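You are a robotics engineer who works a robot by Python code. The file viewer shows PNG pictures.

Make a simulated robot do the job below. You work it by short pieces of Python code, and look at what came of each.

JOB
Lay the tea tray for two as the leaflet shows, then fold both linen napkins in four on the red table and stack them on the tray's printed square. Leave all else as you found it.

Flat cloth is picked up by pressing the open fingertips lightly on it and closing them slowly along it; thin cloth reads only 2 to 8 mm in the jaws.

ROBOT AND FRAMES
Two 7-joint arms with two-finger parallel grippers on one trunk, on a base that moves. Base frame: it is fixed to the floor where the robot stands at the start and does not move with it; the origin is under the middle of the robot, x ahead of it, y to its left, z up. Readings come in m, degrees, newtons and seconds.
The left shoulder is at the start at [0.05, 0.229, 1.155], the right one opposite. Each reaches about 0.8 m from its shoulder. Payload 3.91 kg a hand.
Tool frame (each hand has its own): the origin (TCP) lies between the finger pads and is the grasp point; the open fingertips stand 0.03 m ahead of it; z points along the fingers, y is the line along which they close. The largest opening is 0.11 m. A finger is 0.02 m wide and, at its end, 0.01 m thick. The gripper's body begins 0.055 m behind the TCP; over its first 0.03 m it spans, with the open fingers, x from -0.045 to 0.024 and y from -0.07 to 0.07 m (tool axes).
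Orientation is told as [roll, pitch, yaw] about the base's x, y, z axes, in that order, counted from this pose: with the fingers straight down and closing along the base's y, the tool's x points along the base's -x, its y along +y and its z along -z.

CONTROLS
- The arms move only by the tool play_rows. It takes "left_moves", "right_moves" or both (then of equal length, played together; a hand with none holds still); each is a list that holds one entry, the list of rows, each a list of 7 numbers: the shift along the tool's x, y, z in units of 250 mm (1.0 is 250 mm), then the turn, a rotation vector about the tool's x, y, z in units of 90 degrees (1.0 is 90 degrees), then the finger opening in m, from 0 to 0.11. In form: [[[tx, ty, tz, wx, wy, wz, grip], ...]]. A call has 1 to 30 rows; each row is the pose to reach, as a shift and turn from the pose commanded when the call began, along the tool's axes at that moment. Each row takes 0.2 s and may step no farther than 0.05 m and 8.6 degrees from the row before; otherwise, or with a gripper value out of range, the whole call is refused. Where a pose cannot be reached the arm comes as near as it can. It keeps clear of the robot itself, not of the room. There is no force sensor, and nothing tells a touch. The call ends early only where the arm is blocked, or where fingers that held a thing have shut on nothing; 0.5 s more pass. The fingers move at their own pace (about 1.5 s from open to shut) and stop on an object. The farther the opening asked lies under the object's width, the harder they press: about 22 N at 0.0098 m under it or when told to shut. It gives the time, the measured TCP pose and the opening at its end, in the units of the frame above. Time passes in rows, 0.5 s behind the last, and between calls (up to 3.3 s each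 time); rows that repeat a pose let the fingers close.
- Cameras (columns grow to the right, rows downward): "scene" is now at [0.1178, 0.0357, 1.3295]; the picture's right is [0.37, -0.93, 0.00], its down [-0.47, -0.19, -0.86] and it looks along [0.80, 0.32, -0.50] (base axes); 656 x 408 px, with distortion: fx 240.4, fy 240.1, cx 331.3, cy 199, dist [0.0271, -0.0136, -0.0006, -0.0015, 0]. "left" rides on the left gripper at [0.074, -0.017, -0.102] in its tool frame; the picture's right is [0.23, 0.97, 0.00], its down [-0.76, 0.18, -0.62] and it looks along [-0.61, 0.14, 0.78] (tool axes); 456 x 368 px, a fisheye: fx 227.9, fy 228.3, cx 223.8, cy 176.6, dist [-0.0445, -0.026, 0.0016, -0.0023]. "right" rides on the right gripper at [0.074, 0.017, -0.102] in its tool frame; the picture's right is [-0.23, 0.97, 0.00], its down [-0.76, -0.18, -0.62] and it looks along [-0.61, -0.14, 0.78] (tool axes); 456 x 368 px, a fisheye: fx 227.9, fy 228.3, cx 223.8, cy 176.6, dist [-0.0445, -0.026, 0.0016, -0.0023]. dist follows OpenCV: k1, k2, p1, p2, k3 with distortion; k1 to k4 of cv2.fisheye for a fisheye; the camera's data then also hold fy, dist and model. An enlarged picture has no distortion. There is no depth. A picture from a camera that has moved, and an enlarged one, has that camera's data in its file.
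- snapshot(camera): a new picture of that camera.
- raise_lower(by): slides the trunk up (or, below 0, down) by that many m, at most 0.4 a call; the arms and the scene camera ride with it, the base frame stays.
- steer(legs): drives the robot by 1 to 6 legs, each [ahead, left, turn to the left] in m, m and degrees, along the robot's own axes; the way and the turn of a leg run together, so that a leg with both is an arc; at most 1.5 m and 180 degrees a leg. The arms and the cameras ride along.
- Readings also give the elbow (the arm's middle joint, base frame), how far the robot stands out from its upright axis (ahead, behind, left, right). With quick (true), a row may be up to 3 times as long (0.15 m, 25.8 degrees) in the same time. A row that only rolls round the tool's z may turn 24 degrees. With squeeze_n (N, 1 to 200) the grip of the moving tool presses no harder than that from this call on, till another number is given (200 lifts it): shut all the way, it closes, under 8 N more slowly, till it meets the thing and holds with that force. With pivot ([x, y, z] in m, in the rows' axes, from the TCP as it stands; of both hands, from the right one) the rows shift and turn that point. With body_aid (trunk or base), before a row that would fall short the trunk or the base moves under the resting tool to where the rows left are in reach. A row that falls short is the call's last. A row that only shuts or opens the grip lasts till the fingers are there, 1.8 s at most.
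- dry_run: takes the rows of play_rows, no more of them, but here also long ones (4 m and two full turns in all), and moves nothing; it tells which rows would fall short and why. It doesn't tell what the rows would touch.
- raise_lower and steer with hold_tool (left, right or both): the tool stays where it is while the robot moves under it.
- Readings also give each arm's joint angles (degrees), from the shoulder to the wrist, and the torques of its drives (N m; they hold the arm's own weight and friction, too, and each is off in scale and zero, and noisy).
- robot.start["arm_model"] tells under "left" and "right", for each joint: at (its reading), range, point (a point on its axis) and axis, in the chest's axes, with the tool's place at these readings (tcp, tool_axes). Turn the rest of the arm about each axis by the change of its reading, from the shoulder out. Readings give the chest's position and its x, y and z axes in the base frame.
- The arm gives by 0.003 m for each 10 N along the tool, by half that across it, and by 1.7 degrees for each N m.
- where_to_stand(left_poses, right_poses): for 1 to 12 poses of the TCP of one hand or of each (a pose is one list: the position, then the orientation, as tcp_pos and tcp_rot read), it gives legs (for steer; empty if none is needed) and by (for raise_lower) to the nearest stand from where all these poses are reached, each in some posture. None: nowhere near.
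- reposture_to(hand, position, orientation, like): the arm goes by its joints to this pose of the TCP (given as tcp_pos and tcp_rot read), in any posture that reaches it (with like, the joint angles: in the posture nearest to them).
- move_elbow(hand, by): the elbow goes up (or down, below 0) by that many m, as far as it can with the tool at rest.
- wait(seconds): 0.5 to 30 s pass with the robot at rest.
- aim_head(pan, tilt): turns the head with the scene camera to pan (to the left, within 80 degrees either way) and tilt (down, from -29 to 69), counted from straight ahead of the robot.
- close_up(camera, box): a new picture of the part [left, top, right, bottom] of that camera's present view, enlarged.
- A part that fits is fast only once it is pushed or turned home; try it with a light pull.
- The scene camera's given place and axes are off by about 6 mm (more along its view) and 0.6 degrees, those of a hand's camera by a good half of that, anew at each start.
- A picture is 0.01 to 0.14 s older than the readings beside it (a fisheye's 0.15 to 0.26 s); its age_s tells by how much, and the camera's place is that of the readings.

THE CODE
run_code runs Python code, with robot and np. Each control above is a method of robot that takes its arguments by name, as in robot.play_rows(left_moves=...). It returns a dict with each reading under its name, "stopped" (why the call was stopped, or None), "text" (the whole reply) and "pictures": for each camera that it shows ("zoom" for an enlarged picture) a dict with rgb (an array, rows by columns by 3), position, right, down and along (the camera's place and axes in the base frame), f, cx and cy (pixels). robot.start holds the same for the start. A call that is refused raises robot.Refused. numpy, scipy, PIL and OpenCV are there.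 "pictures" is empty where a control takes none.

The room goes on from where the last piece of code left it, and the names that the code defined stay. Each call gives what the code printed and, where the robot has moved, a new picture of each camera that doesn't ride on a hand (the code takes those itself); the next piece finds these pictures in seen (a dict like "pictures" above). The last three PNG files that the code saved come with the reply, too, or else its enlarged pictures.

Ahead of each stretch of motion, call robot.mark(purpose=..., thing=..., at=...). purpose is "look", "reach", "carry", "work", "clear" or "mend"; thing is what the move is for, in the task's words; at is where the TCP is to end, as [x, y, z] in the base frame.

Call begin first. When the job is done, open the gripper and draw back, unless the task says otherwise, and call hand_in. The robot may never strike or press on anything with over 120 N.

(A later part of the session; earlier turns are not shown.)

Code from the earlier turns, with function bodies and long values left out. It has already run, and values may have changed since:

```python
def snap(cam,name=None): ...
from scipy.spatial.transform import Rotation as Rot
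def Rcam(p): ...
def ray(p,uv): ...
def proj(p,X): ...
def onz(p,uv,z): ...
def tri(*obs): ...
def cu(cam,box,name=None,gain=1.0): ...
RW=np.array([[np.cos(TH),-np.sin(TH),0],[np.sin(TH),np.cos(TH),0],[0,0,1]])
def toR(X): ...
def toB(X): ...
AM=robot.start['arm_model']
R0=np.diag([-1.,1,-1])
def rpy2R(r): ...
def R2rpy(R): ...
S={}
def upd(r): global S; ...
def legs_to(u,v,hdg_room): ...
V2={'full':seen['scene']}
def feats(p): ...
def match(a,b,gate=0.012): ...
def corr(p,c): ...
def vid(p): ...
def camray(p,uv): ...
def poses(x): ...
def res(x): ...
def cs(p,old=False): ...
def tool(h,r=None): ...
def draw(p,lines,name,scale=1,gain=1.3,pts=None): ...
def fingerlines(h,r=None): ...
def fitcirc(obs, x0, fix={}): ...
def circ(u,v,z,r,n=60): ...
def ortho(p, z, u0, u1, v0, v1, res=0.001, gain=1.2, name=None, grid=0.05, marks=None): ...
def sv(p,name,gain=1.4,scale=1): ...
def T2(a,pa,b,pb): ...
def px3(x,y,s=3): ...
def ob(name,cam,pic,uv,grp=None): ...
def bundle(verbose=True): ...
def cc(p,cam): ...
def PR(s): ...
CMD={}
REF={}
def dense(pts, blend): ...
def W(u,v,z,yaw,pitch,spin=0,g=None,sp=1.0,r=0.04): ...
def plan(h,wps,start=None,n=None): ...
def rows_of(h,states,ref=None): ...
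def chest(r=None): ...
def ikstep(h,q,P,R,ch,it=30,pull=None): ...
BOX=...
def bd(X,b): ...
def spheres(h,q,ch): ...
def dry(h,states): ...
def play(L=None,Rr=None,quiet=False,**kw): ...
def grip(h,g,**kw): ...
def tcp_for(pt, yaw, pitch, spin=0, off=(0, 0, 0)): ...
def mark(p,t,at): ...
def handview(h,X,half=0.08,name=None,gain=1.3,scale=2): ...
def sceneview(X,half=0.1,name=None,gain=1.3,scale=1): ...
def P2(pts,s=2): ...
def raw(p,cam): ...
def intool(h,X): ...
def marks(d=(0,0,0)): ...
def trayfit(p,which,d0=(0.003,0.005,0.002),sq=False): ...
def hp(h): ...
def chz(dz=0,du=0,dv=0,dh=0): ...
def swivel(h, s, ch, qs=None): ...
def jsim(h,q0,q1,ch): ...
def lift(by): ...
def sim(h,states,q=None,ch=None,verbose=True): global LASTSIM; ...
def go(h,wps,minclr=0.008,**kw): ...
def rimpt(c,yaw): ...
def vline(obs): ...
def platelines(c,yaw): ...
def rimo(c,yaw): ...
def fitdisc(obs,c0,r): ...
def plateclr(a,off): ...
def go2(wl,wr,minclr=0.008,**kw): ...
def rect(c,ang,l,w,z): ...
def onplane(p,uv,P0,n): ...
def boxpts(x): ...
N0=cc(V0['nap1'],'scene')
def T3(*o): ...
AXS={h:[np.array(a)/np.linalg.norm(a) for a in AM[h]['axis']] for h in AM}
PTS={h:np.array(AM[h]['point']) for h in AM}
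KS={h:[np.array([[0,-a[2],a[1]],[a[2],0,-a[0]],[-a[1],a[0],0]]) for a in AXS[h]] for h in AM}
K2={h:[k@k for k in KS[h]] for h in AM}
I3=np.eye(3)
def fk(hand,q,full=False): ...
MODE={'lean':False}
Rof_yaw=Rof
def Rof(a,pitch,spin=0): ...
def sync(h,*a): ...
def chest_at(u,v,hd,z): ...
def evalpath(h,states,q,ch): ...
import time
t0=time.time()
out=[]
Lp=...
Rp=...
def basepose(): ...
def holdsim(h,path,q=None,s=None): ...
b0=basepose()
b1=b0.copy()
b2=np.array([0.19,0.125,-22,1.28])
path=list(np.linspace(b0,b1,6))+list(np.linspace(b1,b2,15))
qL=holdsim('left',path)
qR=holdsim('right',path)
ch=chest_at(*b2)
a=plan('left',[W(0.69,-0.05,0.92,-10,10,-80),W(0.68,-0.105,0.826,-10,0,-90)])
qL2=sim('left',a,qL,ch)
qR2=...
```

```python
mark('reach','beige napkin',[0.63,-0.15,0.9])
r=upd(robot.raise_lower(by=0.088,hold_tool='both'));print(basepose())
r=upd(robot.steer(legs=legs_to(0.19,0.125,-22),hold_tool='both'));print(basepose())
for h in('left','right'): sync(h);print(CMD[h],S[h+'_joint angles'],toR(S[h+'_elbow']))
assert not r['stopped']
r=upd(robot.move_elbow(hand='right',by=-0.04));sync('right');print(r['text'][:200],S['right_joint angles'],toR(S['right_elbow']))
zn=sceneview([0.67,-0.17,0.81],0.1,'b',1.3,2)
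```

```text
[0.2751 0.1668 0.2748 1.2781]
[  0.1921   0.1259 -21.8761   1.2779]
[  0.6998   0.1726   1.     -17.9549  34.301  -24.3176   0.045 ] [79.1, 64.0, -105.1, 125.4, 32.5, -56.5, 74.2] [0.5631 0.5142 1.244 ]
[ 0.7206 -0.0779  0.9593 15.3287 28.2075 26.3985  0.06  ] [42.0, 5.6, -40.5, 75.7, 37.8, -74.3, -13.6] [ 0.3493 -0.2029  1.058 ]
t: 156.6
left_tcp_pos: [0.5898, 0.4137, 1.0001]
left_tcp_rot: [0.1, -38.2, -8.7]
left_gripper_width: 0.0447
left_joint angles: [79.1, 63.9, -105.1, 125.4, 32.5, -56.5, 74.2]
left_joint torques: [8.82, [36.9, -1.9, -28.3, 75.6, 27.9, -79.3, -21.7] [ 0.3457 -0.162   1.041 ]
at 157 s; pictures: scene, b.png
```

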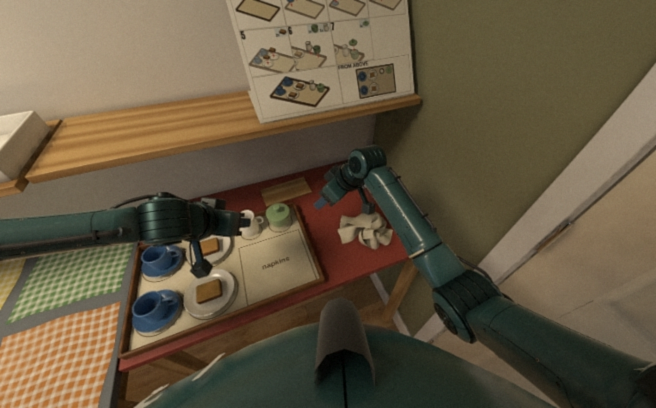

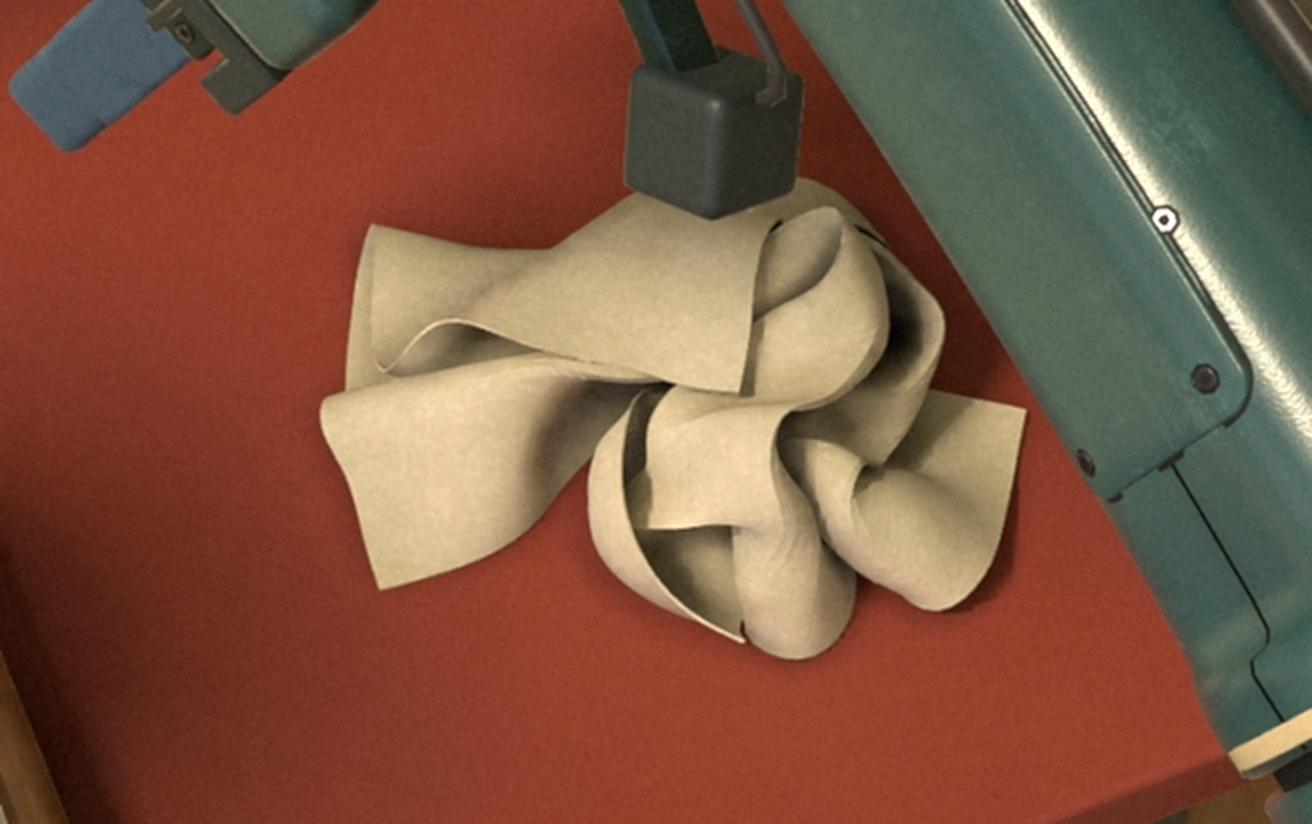

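```python
def curve3d(pa,ptsa,pb,ptsb,sa=2,sb=2):
    B_=np.array(P2(ptsb,sb));tt=np.linspace(0,len(B_)-1,200);Bd=np.c_[np.interp(tt,range(len(B_)),B_[:,0]),np.interp(tt,range(len(B_)),B_[:,1])];out=[]
    for q in P2(ptsa,sa):
        best=min((tri((pa,q),(pb,b)) for b in Bd),key=lambda x:x[1][0]);out.append(toR(best[0]));print(q,out[-1],best[1][0])
    return np.array(out)
print(T3((zn,(743,641),2),(N0,(609,623),2)),T3((zn,(381,589),2),(N0,(223,485),2)))
ZN1=zn
cC3=curve3d(N0,[(609,623),(570,590),(535,535),(521,485),(518,430),(535,385)],zn,[(743,641),(700,618),(660,580),(635,530),(624,470),(627,420),(645,390)])
ch=chest();q=S['right_joint angles']
a=plan('right',[W(0.63,-0.15,0.92,-5,10,25),W(0.615,-0.15,0.835,-10,5,25)]);q=sim('right',a,q,ch)
for s in Rp: 
    q,e=ikstep('right',q,*PR(s),ch);print(s[:6].round(2),q.round(0),spheres('right',q,ch)[0][1].round(3))
```

```text
(array([ 0.6046, -0.1566,  0.8186]), 0.0002) (array([ 0.6594, -0.0921,  0.7987]), 0.0)
(304.25, 311.25) [ 0.6972 -0.1864  0.7195] 0.0
(284.75, 294.75) [ 0.6113 -0.1506  0.8201] 0.0
(267.25, 267.25) [ 0.6019 -0.1399  0.844 ] 0.0
(260.25, 242.25) [ 0.5756 -0.1287  0.8826] 0.0
(258.75, 214.75) [ 0.6401 -0.1447  0.8326] 0.0
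(267.25, 192.25) [ 0.6534 -0.1504  0.8316] 0.0
right n 8 err 0.0000 margin 17 q [ 30.   5. -40.  73.  11. -92. -11.] elbow [ 0.305 -0.181  1.018] {}
[  0.62  -0.15   0.89 -10.     9.09  25.  ] [ 30.   7. -38.  84.  12. -98. -10.] [ 0.299 -0.192  1.018]
[  0.61  -0.16   0.85 -10.2    6.76  31.65] [ 30.   8. -40.  77.  13. -92. -17.] [ 0.299 -0.198  1.02 ]
[  0.61  -0.2    0.88 -10.7   10.99  47.89] [ 31.  16. -41.  84.  19. -91. -32.] [ 0.284 -0.236  1.029]
[  0.61  -0.23   0.9  -11.2   15.24  64.15] [ 33.  24. -42.  91.  24. -89. -47.] [ 0.269 -0.273  1.044]
[  0.6   -0.27   0.93 -11.71  19.5   80.46] [ 35.  31. -43.  95.  29. -86. -62.] [ 0.253 -0.307  1.064]
[  0.54  -0.29   0.94 -12.    17.92  90.  ] [ 30.  43. -41. 107.  34. -88. -69.] [ 0.2   -0.34   1.081]
[  0.59  -0.29   0.93 -12.    20.38  90.  ] [ 34.  36. -43.  97.  31. -83. -71.] [ 0.234 -0.324  1.073]
[  0.68  -0.29   0.93 -12.    26.01  90.  ] [ 43.  24. -45.  76.  27. -73. -75.] [ 0.302 -0.29   1.078]
[  0.76  -0.29   0.91 -12.    28.61  90.  ] [ 53.  12. -46.  48.  27. -59. -81.] [ 0.369 -0.244  1.103]
[  0.67  -0.29   0.87 -12.    16.08  90.  ] [ 45.  19. -48.  62.  28. -73. -80.] [ 0.324 -0.267  1.076]
[  0.61  -0.29   0.84 -12.     6.58  90.  ] [ 39.  23. -49.  68.  30. -80. -80.] [ 0.293 -0.279  1.062]
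at 157 s; pictures: none, as the robot has not moved
```

```python
def swing(h,q,s,ch,dj3):
    # move along the null space until joint 3 has changed by dj3
    q=np.array(q,float);P,R=PR(s);q,e=ikstep(h,q,P,R,ch);t3=q[2]+dj3
    for k in range(200):
        if abs(q[2]-t3)<0.6: break
        p,r,pts,ax=fk(h,q,True);J=np.r_[np.cross(ax,p-pts).T,ax.T];n=np.linalg.svd(J)[2][-1];n=n/abs(n[2])*np.sign(n[2])*np.sign(t3-q[2]);q,e=ikstep(h,q+n*min(1,2/np.abs(n).max()),P,R,ch)
    return q
pre=[0.61,-0.14,0.905,-8,10,20]
for dj in(0,15,25,35,45):
    q=swing('right',S['right_joint angles'],pre,ch,dj);el0=spheres('right',q,ch)[0][1];q0=q.copy();vm=0;rg=np.array(AM['right']['range']);mg=np.full(7,99.)
    for s in Rp: q,e=ikstep('right',q,*PR(s),ch);vm=min(vm,spheres('right',q,ch)[0][1][1]);mg=np.minimum(mg,np.minimum(q-rg[:,0],rg[:,1]-q))
    print(dj,q0.round(0),el0.round(3),'min v %.3f'%vm,mg.round(0),evalpath('right',Rp,q0,ch)[3:5])
print(curve3d(cc(V2['right'],'scene'),[(349,324),(334,309),(328,293),(327,275),(327,262)],zn,[(743,641),(700,618),(660,580),(635,530),(624,470),(627,420),(645,390)],1,2))
```

```text
0 [  29.    6.  -36.   89.   11. -101.   -6.] [ 0.296 -0.186  1.014] min v -0.340 [96. 30. 98. 37. 99. 17. 91.] (np.float64(-0.021), np.float64(0.259))
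15 [  22.   -6.  -21.   89.   -6. -101.  -21.] [ 0.291 -0.116  1.   ] min v -0.281 [86. 18. 99. 37. 99. 16. 83.] (np.float64(0.02), np.float64(0.196))
25 [ 19. -16. -11.  89. -18. -99. -31.] [ 0.293 -0.067  1.004] min v -0.227 [82.  9. 99. 37. 99. 16. 76.] (np.float64(0.02), np.float64(0.153))
35 [ 18. -23.  -4.  89. -26. -96. -38.] [ 0.298 -0.032  1.014] min v -0.185 [80.  2. 99. 37. 99. 15. 68.] (np.float64(0.02), np.float64(0.126))
45 [ 18. -23.  -4.  89. -26. -96. -38.] [ 0.298 -0.032  1.014] min v -0.185 [80.  2. 99. 37. 99. 15. 68.] (np.float64(0.02), np.float64(0.126))
(349.0, 324.0) [ 0.5991 -0.1518  0.8266] 0.0016
(334.0, 309.0) [ 0.6445 -0.1887  0.7376] 0.0003
(328.0, 293.0) [ 0.6333 -0.1503  0.8094] 0.0001
(327.0, 275.0) [ 0.6452 -0.148   0.8244] 0.0
(327.0, 262.0) [ 0.6604 -0.1551  0.82  ] 0.0
[[ 0.5991 -0.1518  0.8266]
 [ 0.6445 -0.1887  0.7376]
 [ 0.6333 -0.1503  0.8094]
 [ 0.6452 -0.148   0.8244]
 [ 0.6604 -0.1551  0.82  ]]
at 157 s; pictures: none, as the robot has not moved
```

```python
pre=[0.606,-0.146,0.895,-5,10,30]
q1=swing('right',S['right_joint angles'],pre,ch,18);print(q1.round(0),spheres('right',q1,ch)[0][1]);jsim('right',S['right_joint angles'],q1,ch)
P,R=PR(pre);mark('reach','beige napkin',pre)
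r=upd(robot.reposture_to(hand='right',position=[float(x) for x in P],orientation=[float(x) for x in R2rpy(R)],like=[float(x) for x in q1]))
sync('right');print(CMD['right'],S['right_joint angles'],toR(S['right_elbow']))
Cc=np.array([0.612,-0.152,0.82])
z=handview('right',Cc,0.06);draw(z,fingerlines('right'),'a',2,1.1,pts=toB([[0.6046,-0.1566,0.8186]]))
zs=sceneview(Cc+[0.02,0,0],0.07,'b',1.3,2)
```

```text
[  21.   -6.  -18.   89.   -3. -100.  -33.] [ 0.2847 -0.1182  0.9972]
    [ 0.72 -0.08  0.96] [ 0.46  0.27 -0.85] [ 0.35 -0.16  1.04]
    [ 0.7  -0.09  0.94] [ 0.42  0.2  -0.89] [ 0.33 -0.15  1.03]
    [ 0.68 -0.1   0.93] [ 0.37  0.12 -0.92] [ 0.32 -0.14  1.02]
    [ 0.66 -0.12  0.92] [ 0.31  0.05 -0.95] [ 0.31 -0.14  1.01]
    [ 0.63 -0.13  0.9 ] [ 0.25 -0.02 -0.97] [ 0.3  -0.13  1.  ]
    [ 0.61 -0.15  0.9 ] [ 0.17 -0.09 -0.98] [ 0.28 -0.12  1.  ]
dev 0.007 {('tcp', 'table'): (0.028, np.float64(1.0))}
[ 0.6057 -0.1461  0.8947 -4.9864  9.9377 30.1372  0.06  ] [21.0, -5.2, -19.0, 88.6, -2.5, -100.0, -32.4] [ 0.2845 -0.1214  0.9971]
at 158 s; pictures: scene, a.png, b.png
```

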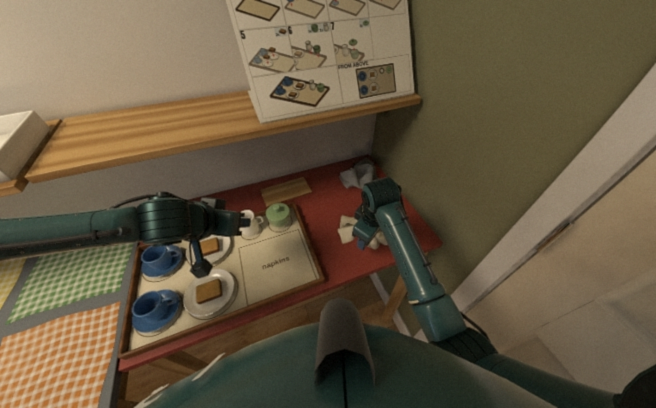

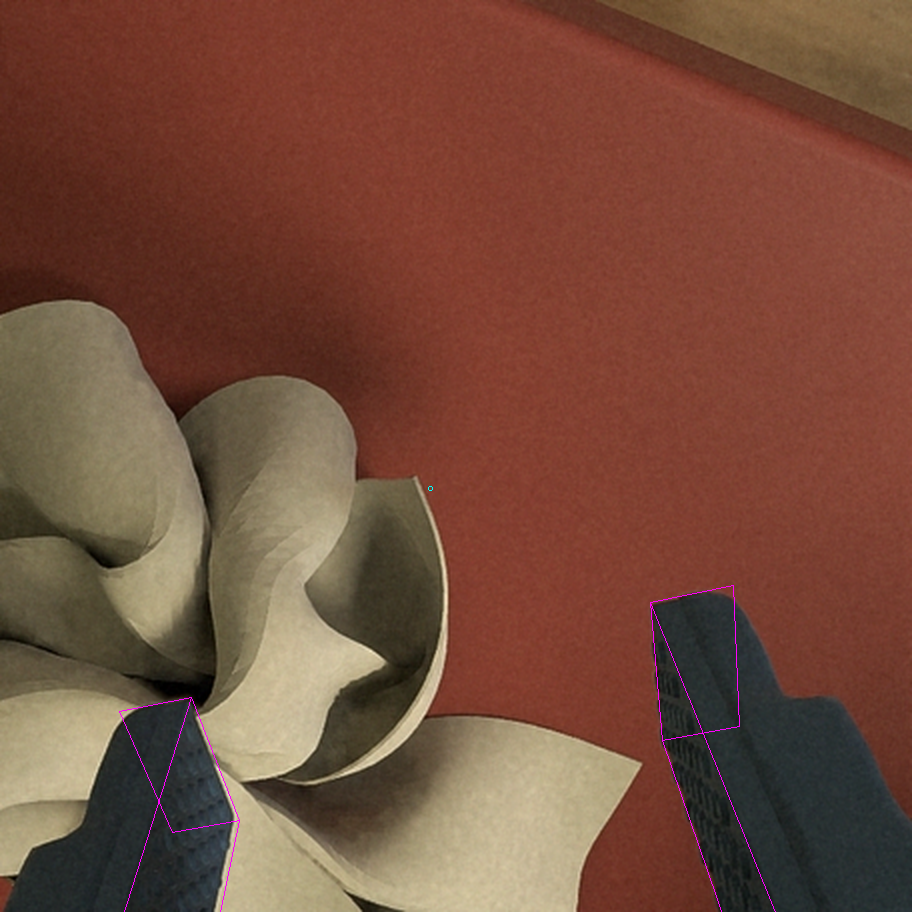

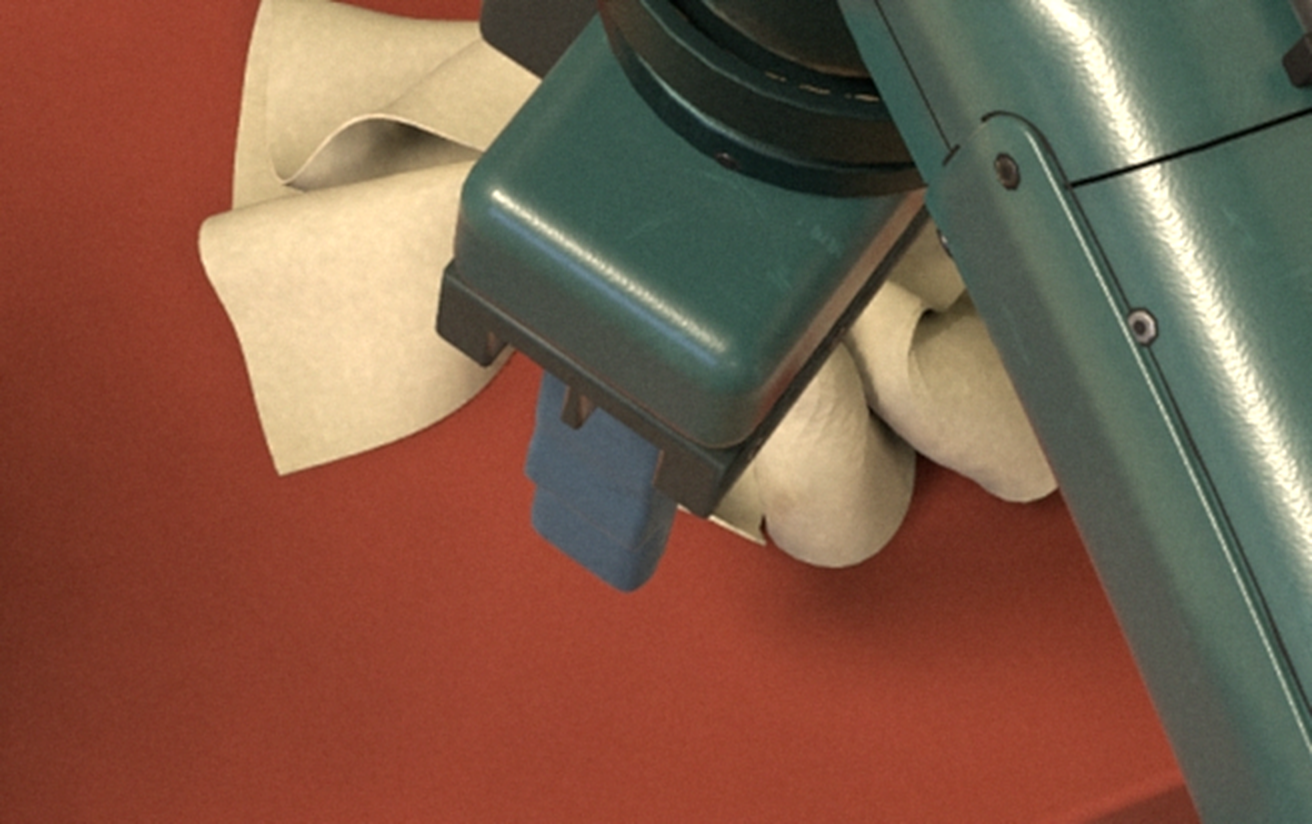

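```python
print(T3((zn,(743,641),2),(z,(416,477),2)),T3((zn,(381,589),2),(z,(642,764),2)),T3((zn,(650,527),2),(z,(387,663),2)))
E=curve3d(z,[(416,477),(430,510),(441,550),(446,600),(440,660),(410,720)],zn,[(743,641),(700,618),(660,580),(635,530),(624,470),(627,420),(645,390)])
print(toR(onz(z,P2([(357,480)]),0.797)),toR(onz(z,P2([(416,477),(430,510),(441,550),(446,600)]),0.82)))
print('lobe',toR(onz(z,P2([(357,460),(348,520),(308,583)]),0.82)),toR(onz(z,P2([(357,460),(348,520),(308,583)]),0.83)))
```

```text
(array([ 0.6075, -0.1591,  0.8117]), 0.0004) (array([ 0.6626, -0.0939,  0.7921]), 0.0005) (array([ 0.6434, -0.1538,  0.8117]), 0.0)
(207.75, 238.25) [ 0.6075 -0.1591  0.8117] 0.0004
(214.75, 254.75) [ 0.6098 -0.1554  0.8151] 0.0
(220.25, 274.75) [ 0.6161 -0.1516  0.8148] 0.0
(222.75, 299.75) [ 0.6231 -0.1481  0.8174] 0.0001
(219.75, 329.75) [ 0.6318 -0.1458  0.8219] 0.0001
(204.75, 359.75) [ 0.6435 -0.1473  0.8252] 0.0001
[ 0.6188 -0.1685  0.797 ] [[ 0.6028 -0.1593  0.82  ]
 [ 0.6072 -0.1556  0.82  ]
 [ 0.6131 -0.1519  0.82  ]
 [ 0.6215 -0.1483  0.82  ]]
lobe [[ 0.6034 -0.1686  0.82  ]
 [ 0.6134 -0.1674  0.82  ]
 [ 0.6269 -0.171   0.82  ]] [[ 0.5982 -0.1682  0.83  ]
 [ 0.6077 -0.1671  0.83  ]
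 [ 0.6203 -0.1705  0.83  ]]
at 158 s; pictures: none, as the robot has not moved
```

```python
tip=np.array([0.6148,-0.1512,0.7995]);o=(-5,6,33)
tg=tcp_for(tip,*o,(0,0,0.03));t1=tcp_for(tip,*o,(0,0,0.066))
mark('reach','beige napkin',tg)
a=plan('right',[W(*t1,*o,g=0.016,sp=0.25,r=0.005),W(*tg,*o,sp=0.3)]);a[:,6]=0.016;sim('right',a);play(Rr=a,squeeze_n=200)
z=handview('right',tip+[0,0,0.015],0.045,'a',1.2)
```

```text
right n 6 err 0.0000 margin 16 q [ 23.  -5. -20.  74.  -2. -91. -34.] elbow [ 0.292 -0.124  1.   ] {}
right tcp [ 0.6121 -0.1485  0.8306] err [0.0004 0.0001 0.0014] 0.4 w 0.0163 elb [ 0.293 -0.124  1.001] [22.8, -5.1, -20.0, 74.1, -1.8, -91.1, -33.8]
at 160 s; pictures: scene, a.png
```

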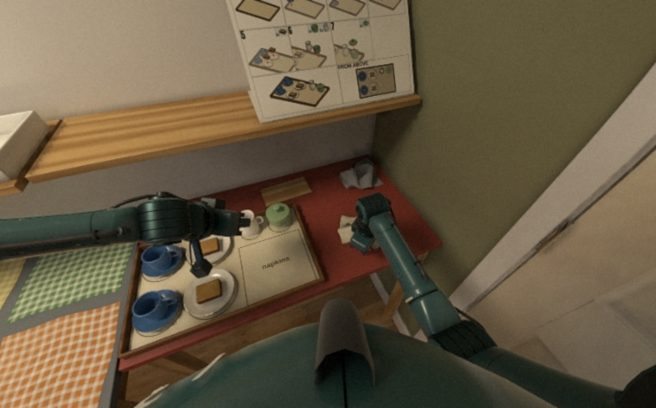

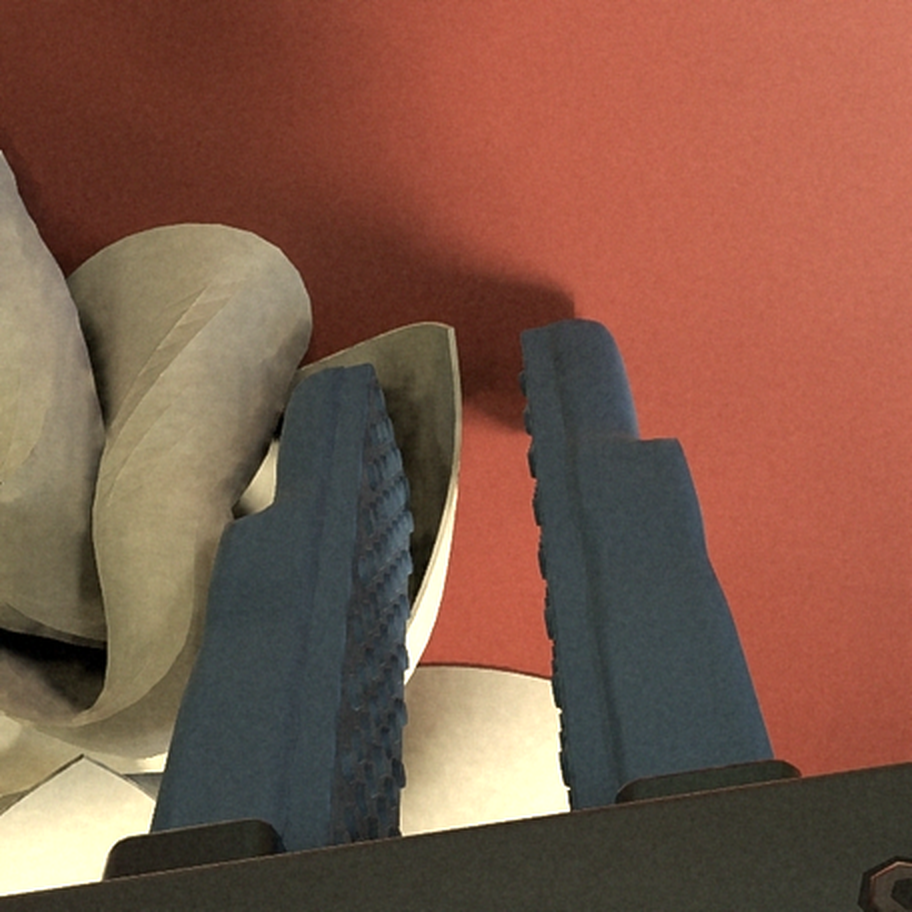

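```python
r=grip('right',0.0)
mark('work','beige napkin',[0.62,-0.215,0.90])
go('right',[W(tg[0]+0.003,tg[1]-0.003,tg[2]+0.035,-5,6,35,sp=0.5,r=0.02),W(0.62,-0.215,0.90,-5,10,60,sp=0.6)])
z=handview('right',toR(tool('right')[0])+[0,0,-0.035],0.06,'a',1.2)
zs=sceneview([0.66,-0.14,0.82],0.09,'b',1.3,2)
```

```text
right tcp [ 0.6126 -0.1488  0.8318] err [ 0.0009 -0.0002  0.0026] 0.3 w 0.0027 elb [ 0.293 -0.125  1.001] [22.8, -5.0, -20.1, 74.3, -1.8, -91.1, -34.0]
right n 8 err 0.0000 margin 17 q [ 28.   6. -21.  83.  10. -97. -62.] elbow [ 0.295 -0.188  1.014] {}
right tcp [ 0.6201 -0.2151  0.9007] err [ 0.0001 -0.0001  0.0007] 0.3 w 0.0018 elb [ 0.295 -0.19   1.014] [28.4, 5.9, -21.2, 83.1, 10.5, -97.4, -61.4]
at 162 s; pictures: scene, a.png, b.png
```

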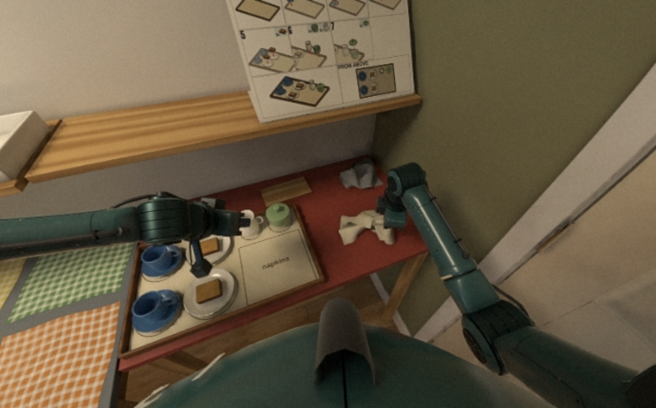

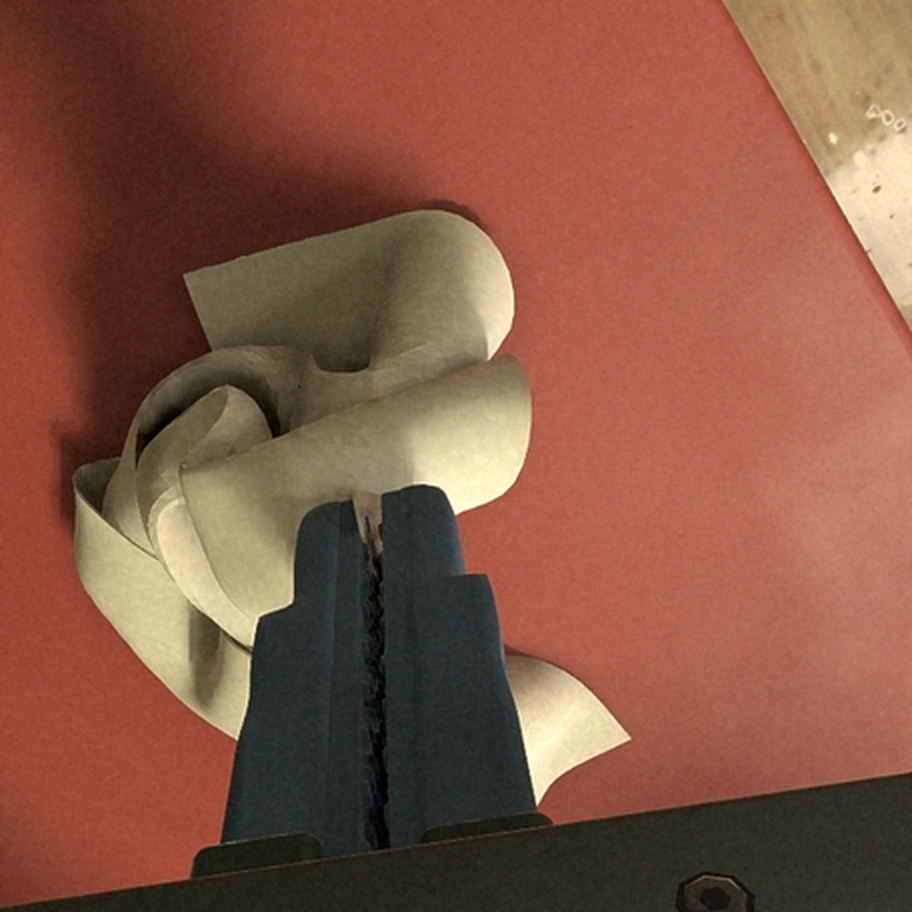

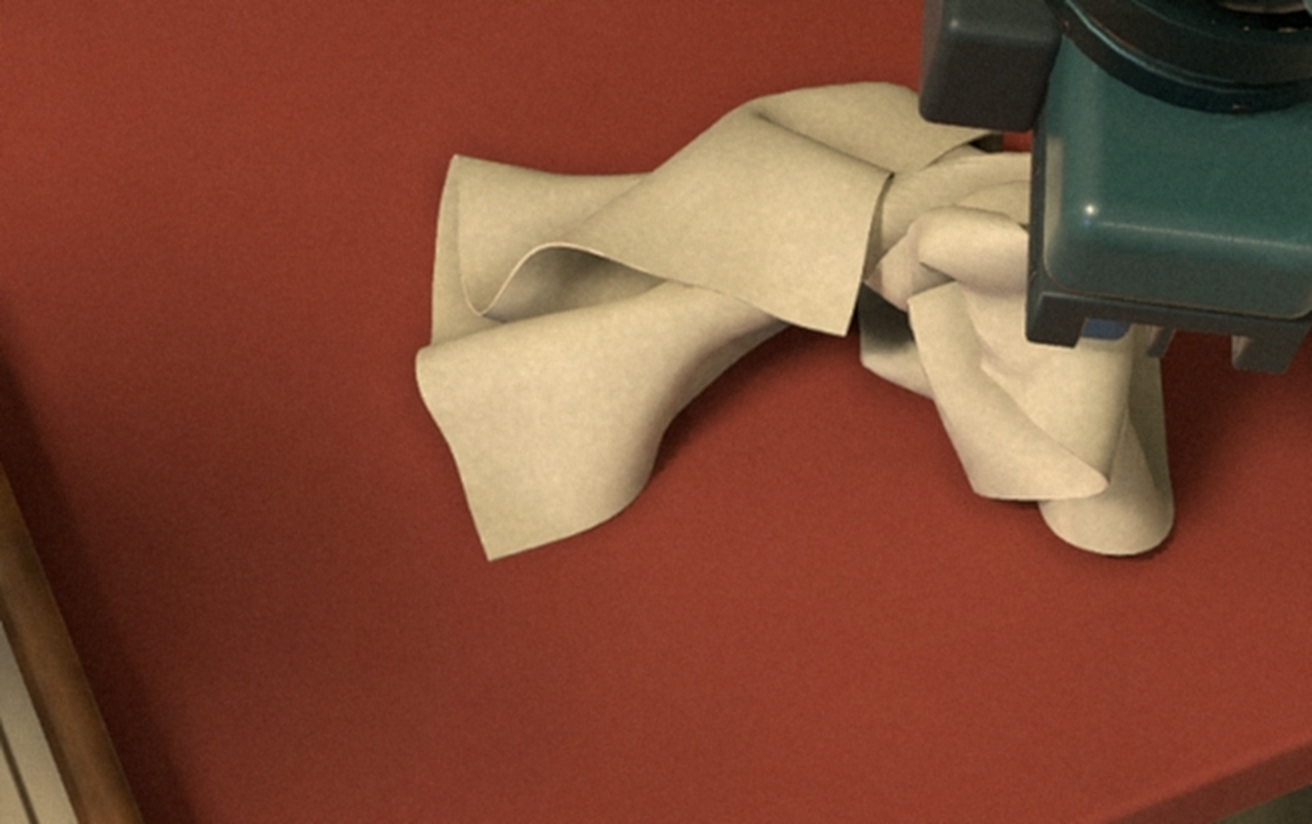

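```python
Aa=np.array([0.662,-0.092,0.797]);print(toR(onz(zs,px3(490,560,2),0.7975)))
o=(-12,0,-90);pre=tcp_for(Aa+[0.022,-0.012,0],*o,(0,0,0.085))
wp=[W(0.69,0.0,0.96,-15,12,-70,g=0.036,r=0.05),W(*pre,*o,sp=0.7)]
mark('reach','beige napkin',pre)
go('left',wp)
z=handview('left',Aa+[0.015,-0.01,0],0.06);draw(z,fingerlines('left'),'a',2,1.1,pts=toB([Aa]))
p=hp('left');d,sc=trayfit(p,['sug'],(0.005,0.004,0.001),sq=True);print(d,sc);draw(p,marks(d),'c',2,1.1)
zs=sceneview([0.66,-0.11,0.82],0.09);draw(zs,fingerlines('left'),'b',2)
```

```text
[ 0.6543 -0.0959  0.7975]
left n 12 err 0.0000 margin 19 q [  74.    5. -106.   57.   89.  -55.  -15.] elbow [0.602 0.216 1.186] {}
left tcp [ 0.6835 -0.0863  0.8803] err [-0.0005 -0.      0.0002] 0.0 w 0.0377 elb [0.6   0.217 1.182] [72.9, 5.2, -104.3, 56.7, 87.0, -56.0, -14.8]
[0.0123 0.0123 0.0047] 0.018
at 165 s; pictures: scene, a.png, c.png, b.png
```

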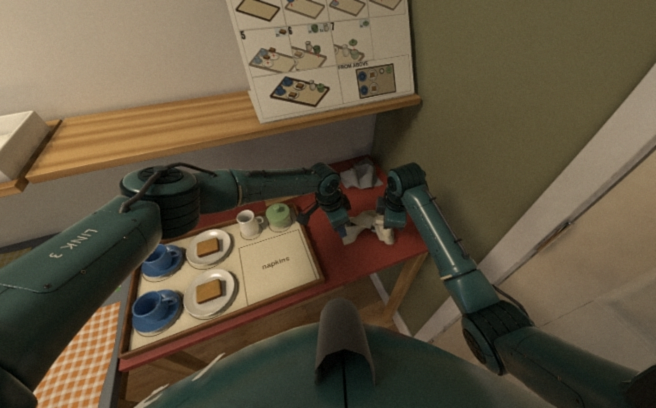

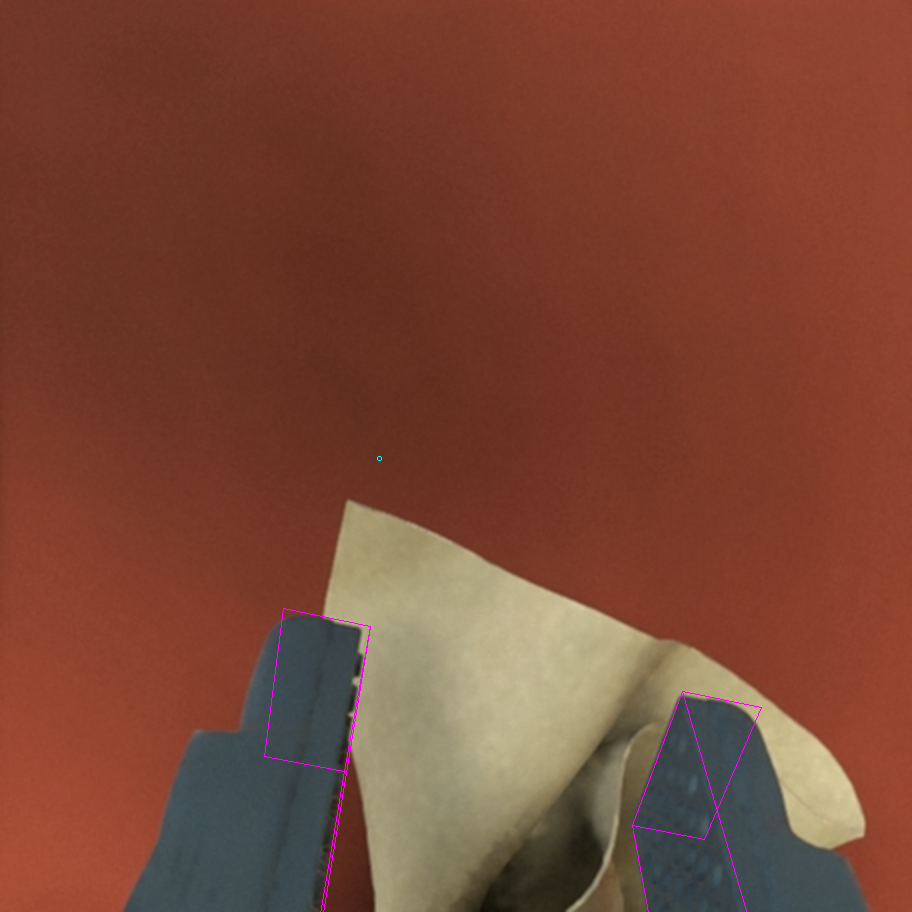

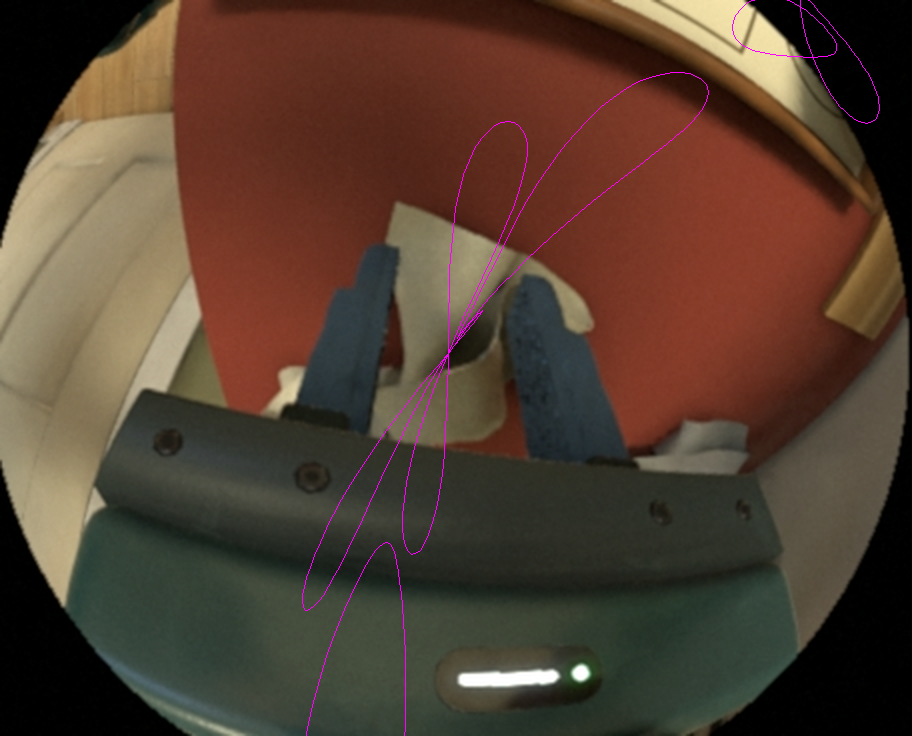

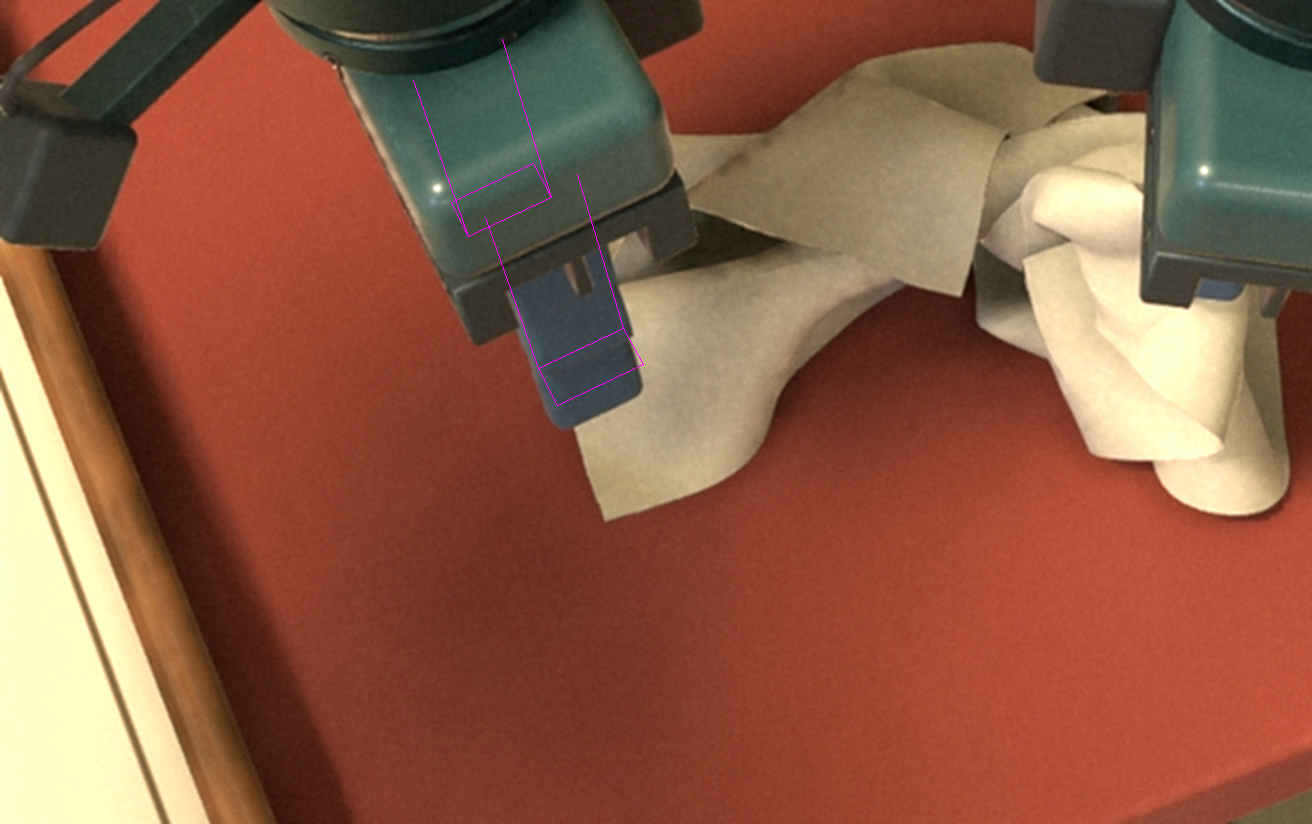

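```python
AL=toR(onz(z,px3(348,500,2),0.802));print(AL,toR(onz(z,P2([(430,532),(520,576),(326,610)]),0.804)))
tip=np.array([AL[0]+0.003+0.015,AL[1]-0.0135,0.8005]);o=(-11,0,-90)
tg=tcp_for(tip,*o,(0,0,0.03))
mark('reach','beige napkin',tg)
a=plan('left',[W(tg[0],tg[1],tg[2]+0.018,*o,sp=0.5,r=0.005),W(*tg,*o,sp=0.15)]);a[:,6]=0.030;sim('left',a);play(L=a,squeeze_n=200)
print(S['left_joint torques'])
z=handview('left',tip+[0,0,0.005],0.045,'a',1.2)
```

```text
[ 0.6584 -0.0969  0.802 ] [[ 0.6712 -0.0979  0.804 ]
 [ 0.6862 -0.1021  0.804 ]
 [ 0.6576 -0.116   0.804 ]]
left n 6 err 0.0001 margin 19 q [  66.   -4. -105.   40.   88.  -54.  -22.] elbow [0.569 0.179 1.15 ] {}
left tcp [ 0.6765 -0.105   0.8336] err [ 0.0001 -0.0003  0.0037] 0.2 w 0.0295 elb [0.57 0.18 1.15] [66.3, -3.3, -103.3, 41.1, 86.7, -54.3, -21.3]
[10.92, -1.75, 2.14, -0.44, -0.13, 0.08, -0.04]
at 167 s; pictures: scene, a.png
```

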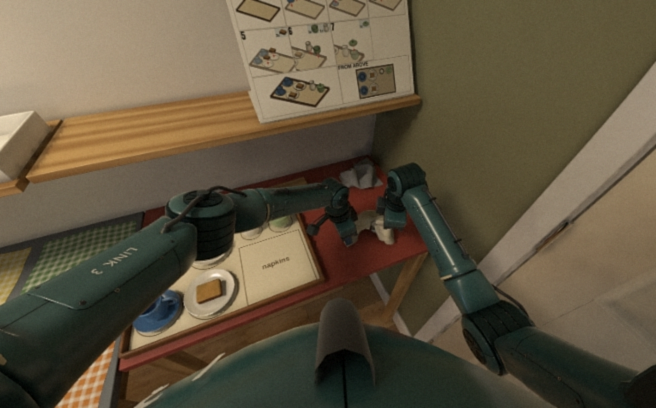

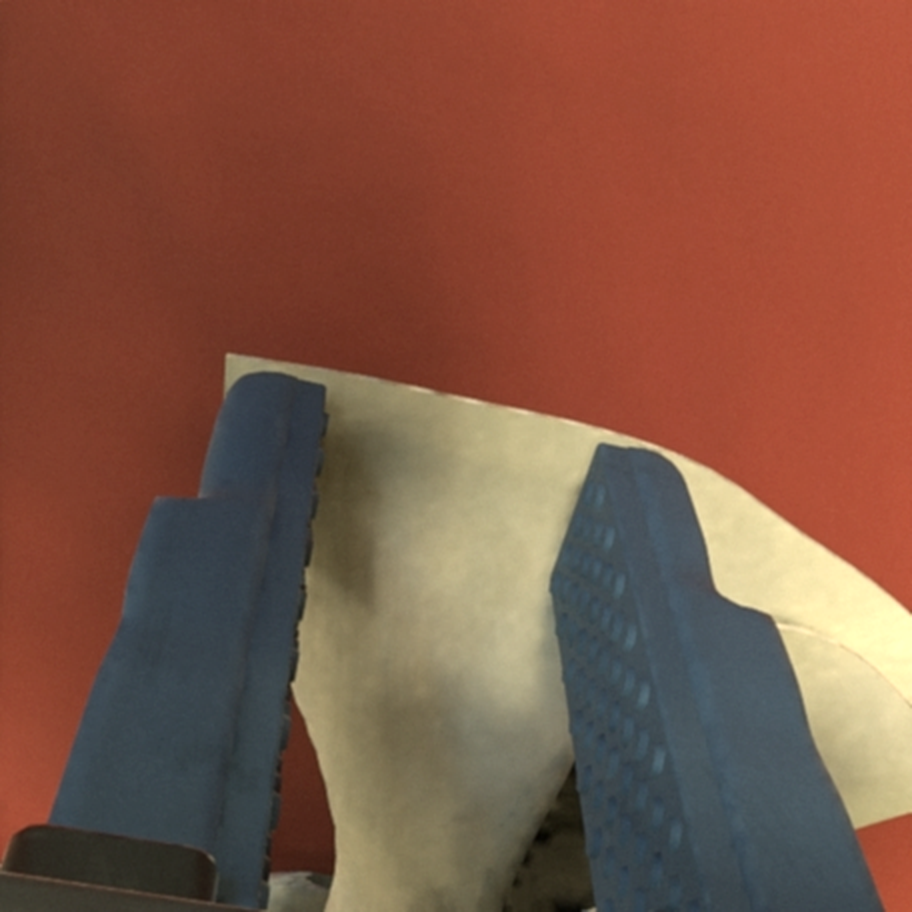

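```python
def slowclose(h,dz=0.0,shift=(0,0,0),step=0.004):
    s=CMD[h].copy();ws=list(np.arange(s[6]-step,0.005,-step))+[0.0,0.0];rows=[]
    for i,w in enumerate(ws):
        x=s.copy();x[2]+=dz;x[:3]+=np.array(shift)*min(1,(s[6]-w)/s[6]);x[6]=w;rows.append(x)
    return play(**{'L' if h=='left' else 'Rr':rows})
mark('work','beige napkin',tg)
slowclose('left',0.001)
z=handview('left',tip+[0,0,0.005],0.045,'a',1.2)
zs=sceneview([0.66,-0.11,0.82],0.07,'b',1.3,1)
```

```text
left tcp [ 0.6773 -0.1056  0.8336] err [ 0.0008 -0.0009  0.0027] 0.4 w 0.002 elb [0.57 0.18 1.15] [66.3, -3.4, -103.3, 41.1, 86.4, -54.3, -21.0]
at 170 s; pictures: scene, a.png, b.png
```

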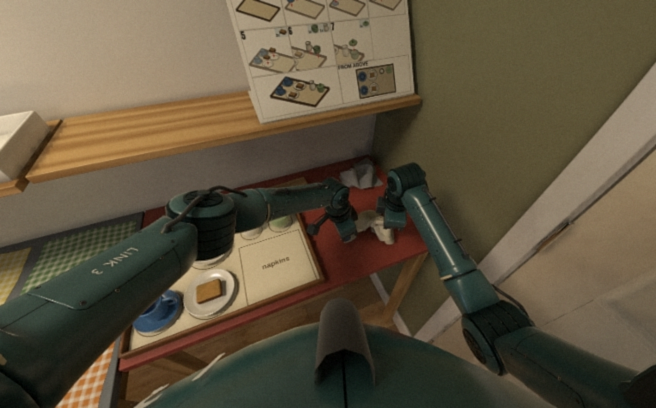

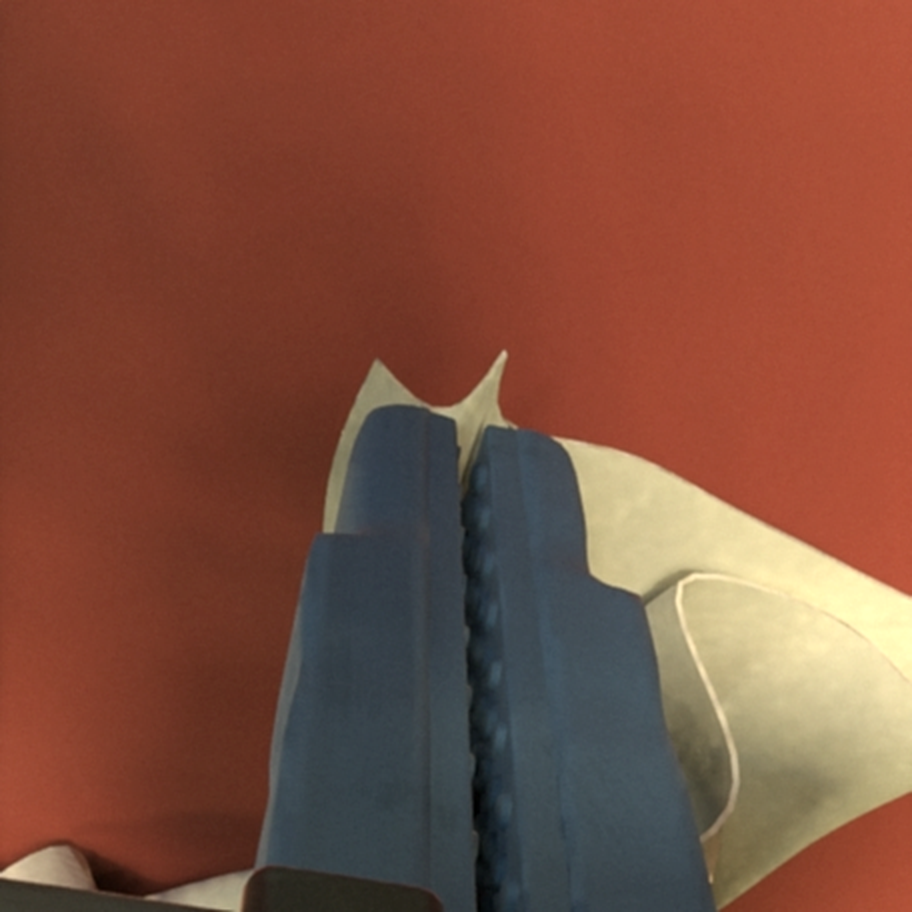

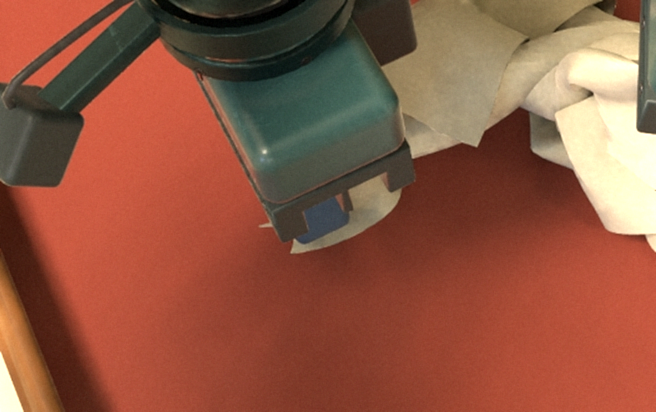

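```python
def TW(u,v,z,a,p,s,**k): return W(*tcp_for([u,v,z],a,p,s,(0,0,0.03)),a,p,s,**k)
def tipof(h): P,R=tool(h);return toR(P+R@[0,0,0.03])
def both(wl,wr,minclr=0.008,run=True,**kw):
    n=max(len(plan('left',wl)),len(plan('right',wr)));a=plan('left',wl,n=n);b=plan('right',wr,n=n);ok=True
    for h,x in(('left',a),('right',b)):
        sim(h,x);ok&=LASTSIM[0]<0.002 and LASTSIM[2]>=minclr
    print('right path',evalpath('right',b,S['right_joint angles'],chest())[:5])
    tl=np.array([toR(PR(s)[0]+PR(s)[1]@[0,0,0.03]) for s in a]);tr=np.array([toR(PR(s)[0]+PR(s)[1]@[0,0,0.03]) for s in b]);print('sep',np.linalg.norm(tl-tr,axis=1).round(3))
    if run:
        assert ok,'unsafe plan';return play(L=a,Rr=b,**kw)
wl=[TW(0.65,-0.07,0.95,-13,15,-90,sp=0.7,r=0.05),TW(0.505,-0.045,0.96,-15,17,-90,sp=0.7)]
wr=[TW(0.62,-0.24,0.955,-10,20,82,sp=0.7,r=0.05),TW(0.505,-0.25,0.955,-12,22,90,sp=0.7)]
mark('work','beige napkin',wl[-1]['s'])
both(wl,wr)
zs=sceneview([0.52,-0.15,0.85],0.17,'b',1.3,2)
sv(hp('left'),'a',1.2,2);sv(hp('right'),'c',1.2,2);print(S['stands out'])
```

```text
left n 11 err 0.0001 margin 22 q [  87.    9. -111.  118.   54.  -74.   47.] elbow [0.621 0.235 1.258] {}
right n 11 err 0.0001 margin 12 q [  11.   28.  -19.  126.   18. -103.  -80.] elbow [ 0.167 -0.26   1.009] {}
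right path (np.float64(0.0), 12, 6, np.float64(0.051), np.float64(0.257))
sep [0.138 0.139 0.144 0.152 0.162 0.173 0.182 0.19  0.197 0.202 0.205]
left tcp [ 0.4966 -0.0376  0.9882] err [ 0.0001 -0.0004  0.0005] 0.3 w 0.0018 elb [0.621 0.232 1.264] [88.8, 9.0, -111.7, 117.7, 54.9, -72.8, 48.1]
right tcp [ 0.494  -0.2439  0.9823] err [ 0.     -0.0001  0.0001] 0.2 w 0.0018 elb [ 0.167 -0.257  1.007] [10.6, 27.0, -18.5, 125.7, 17.5, -103.3, -80.4]
[0.45, 0.3, 0.32, 0.43]
at 173 s; pictures: scene, b.png, a.png, c.png
```

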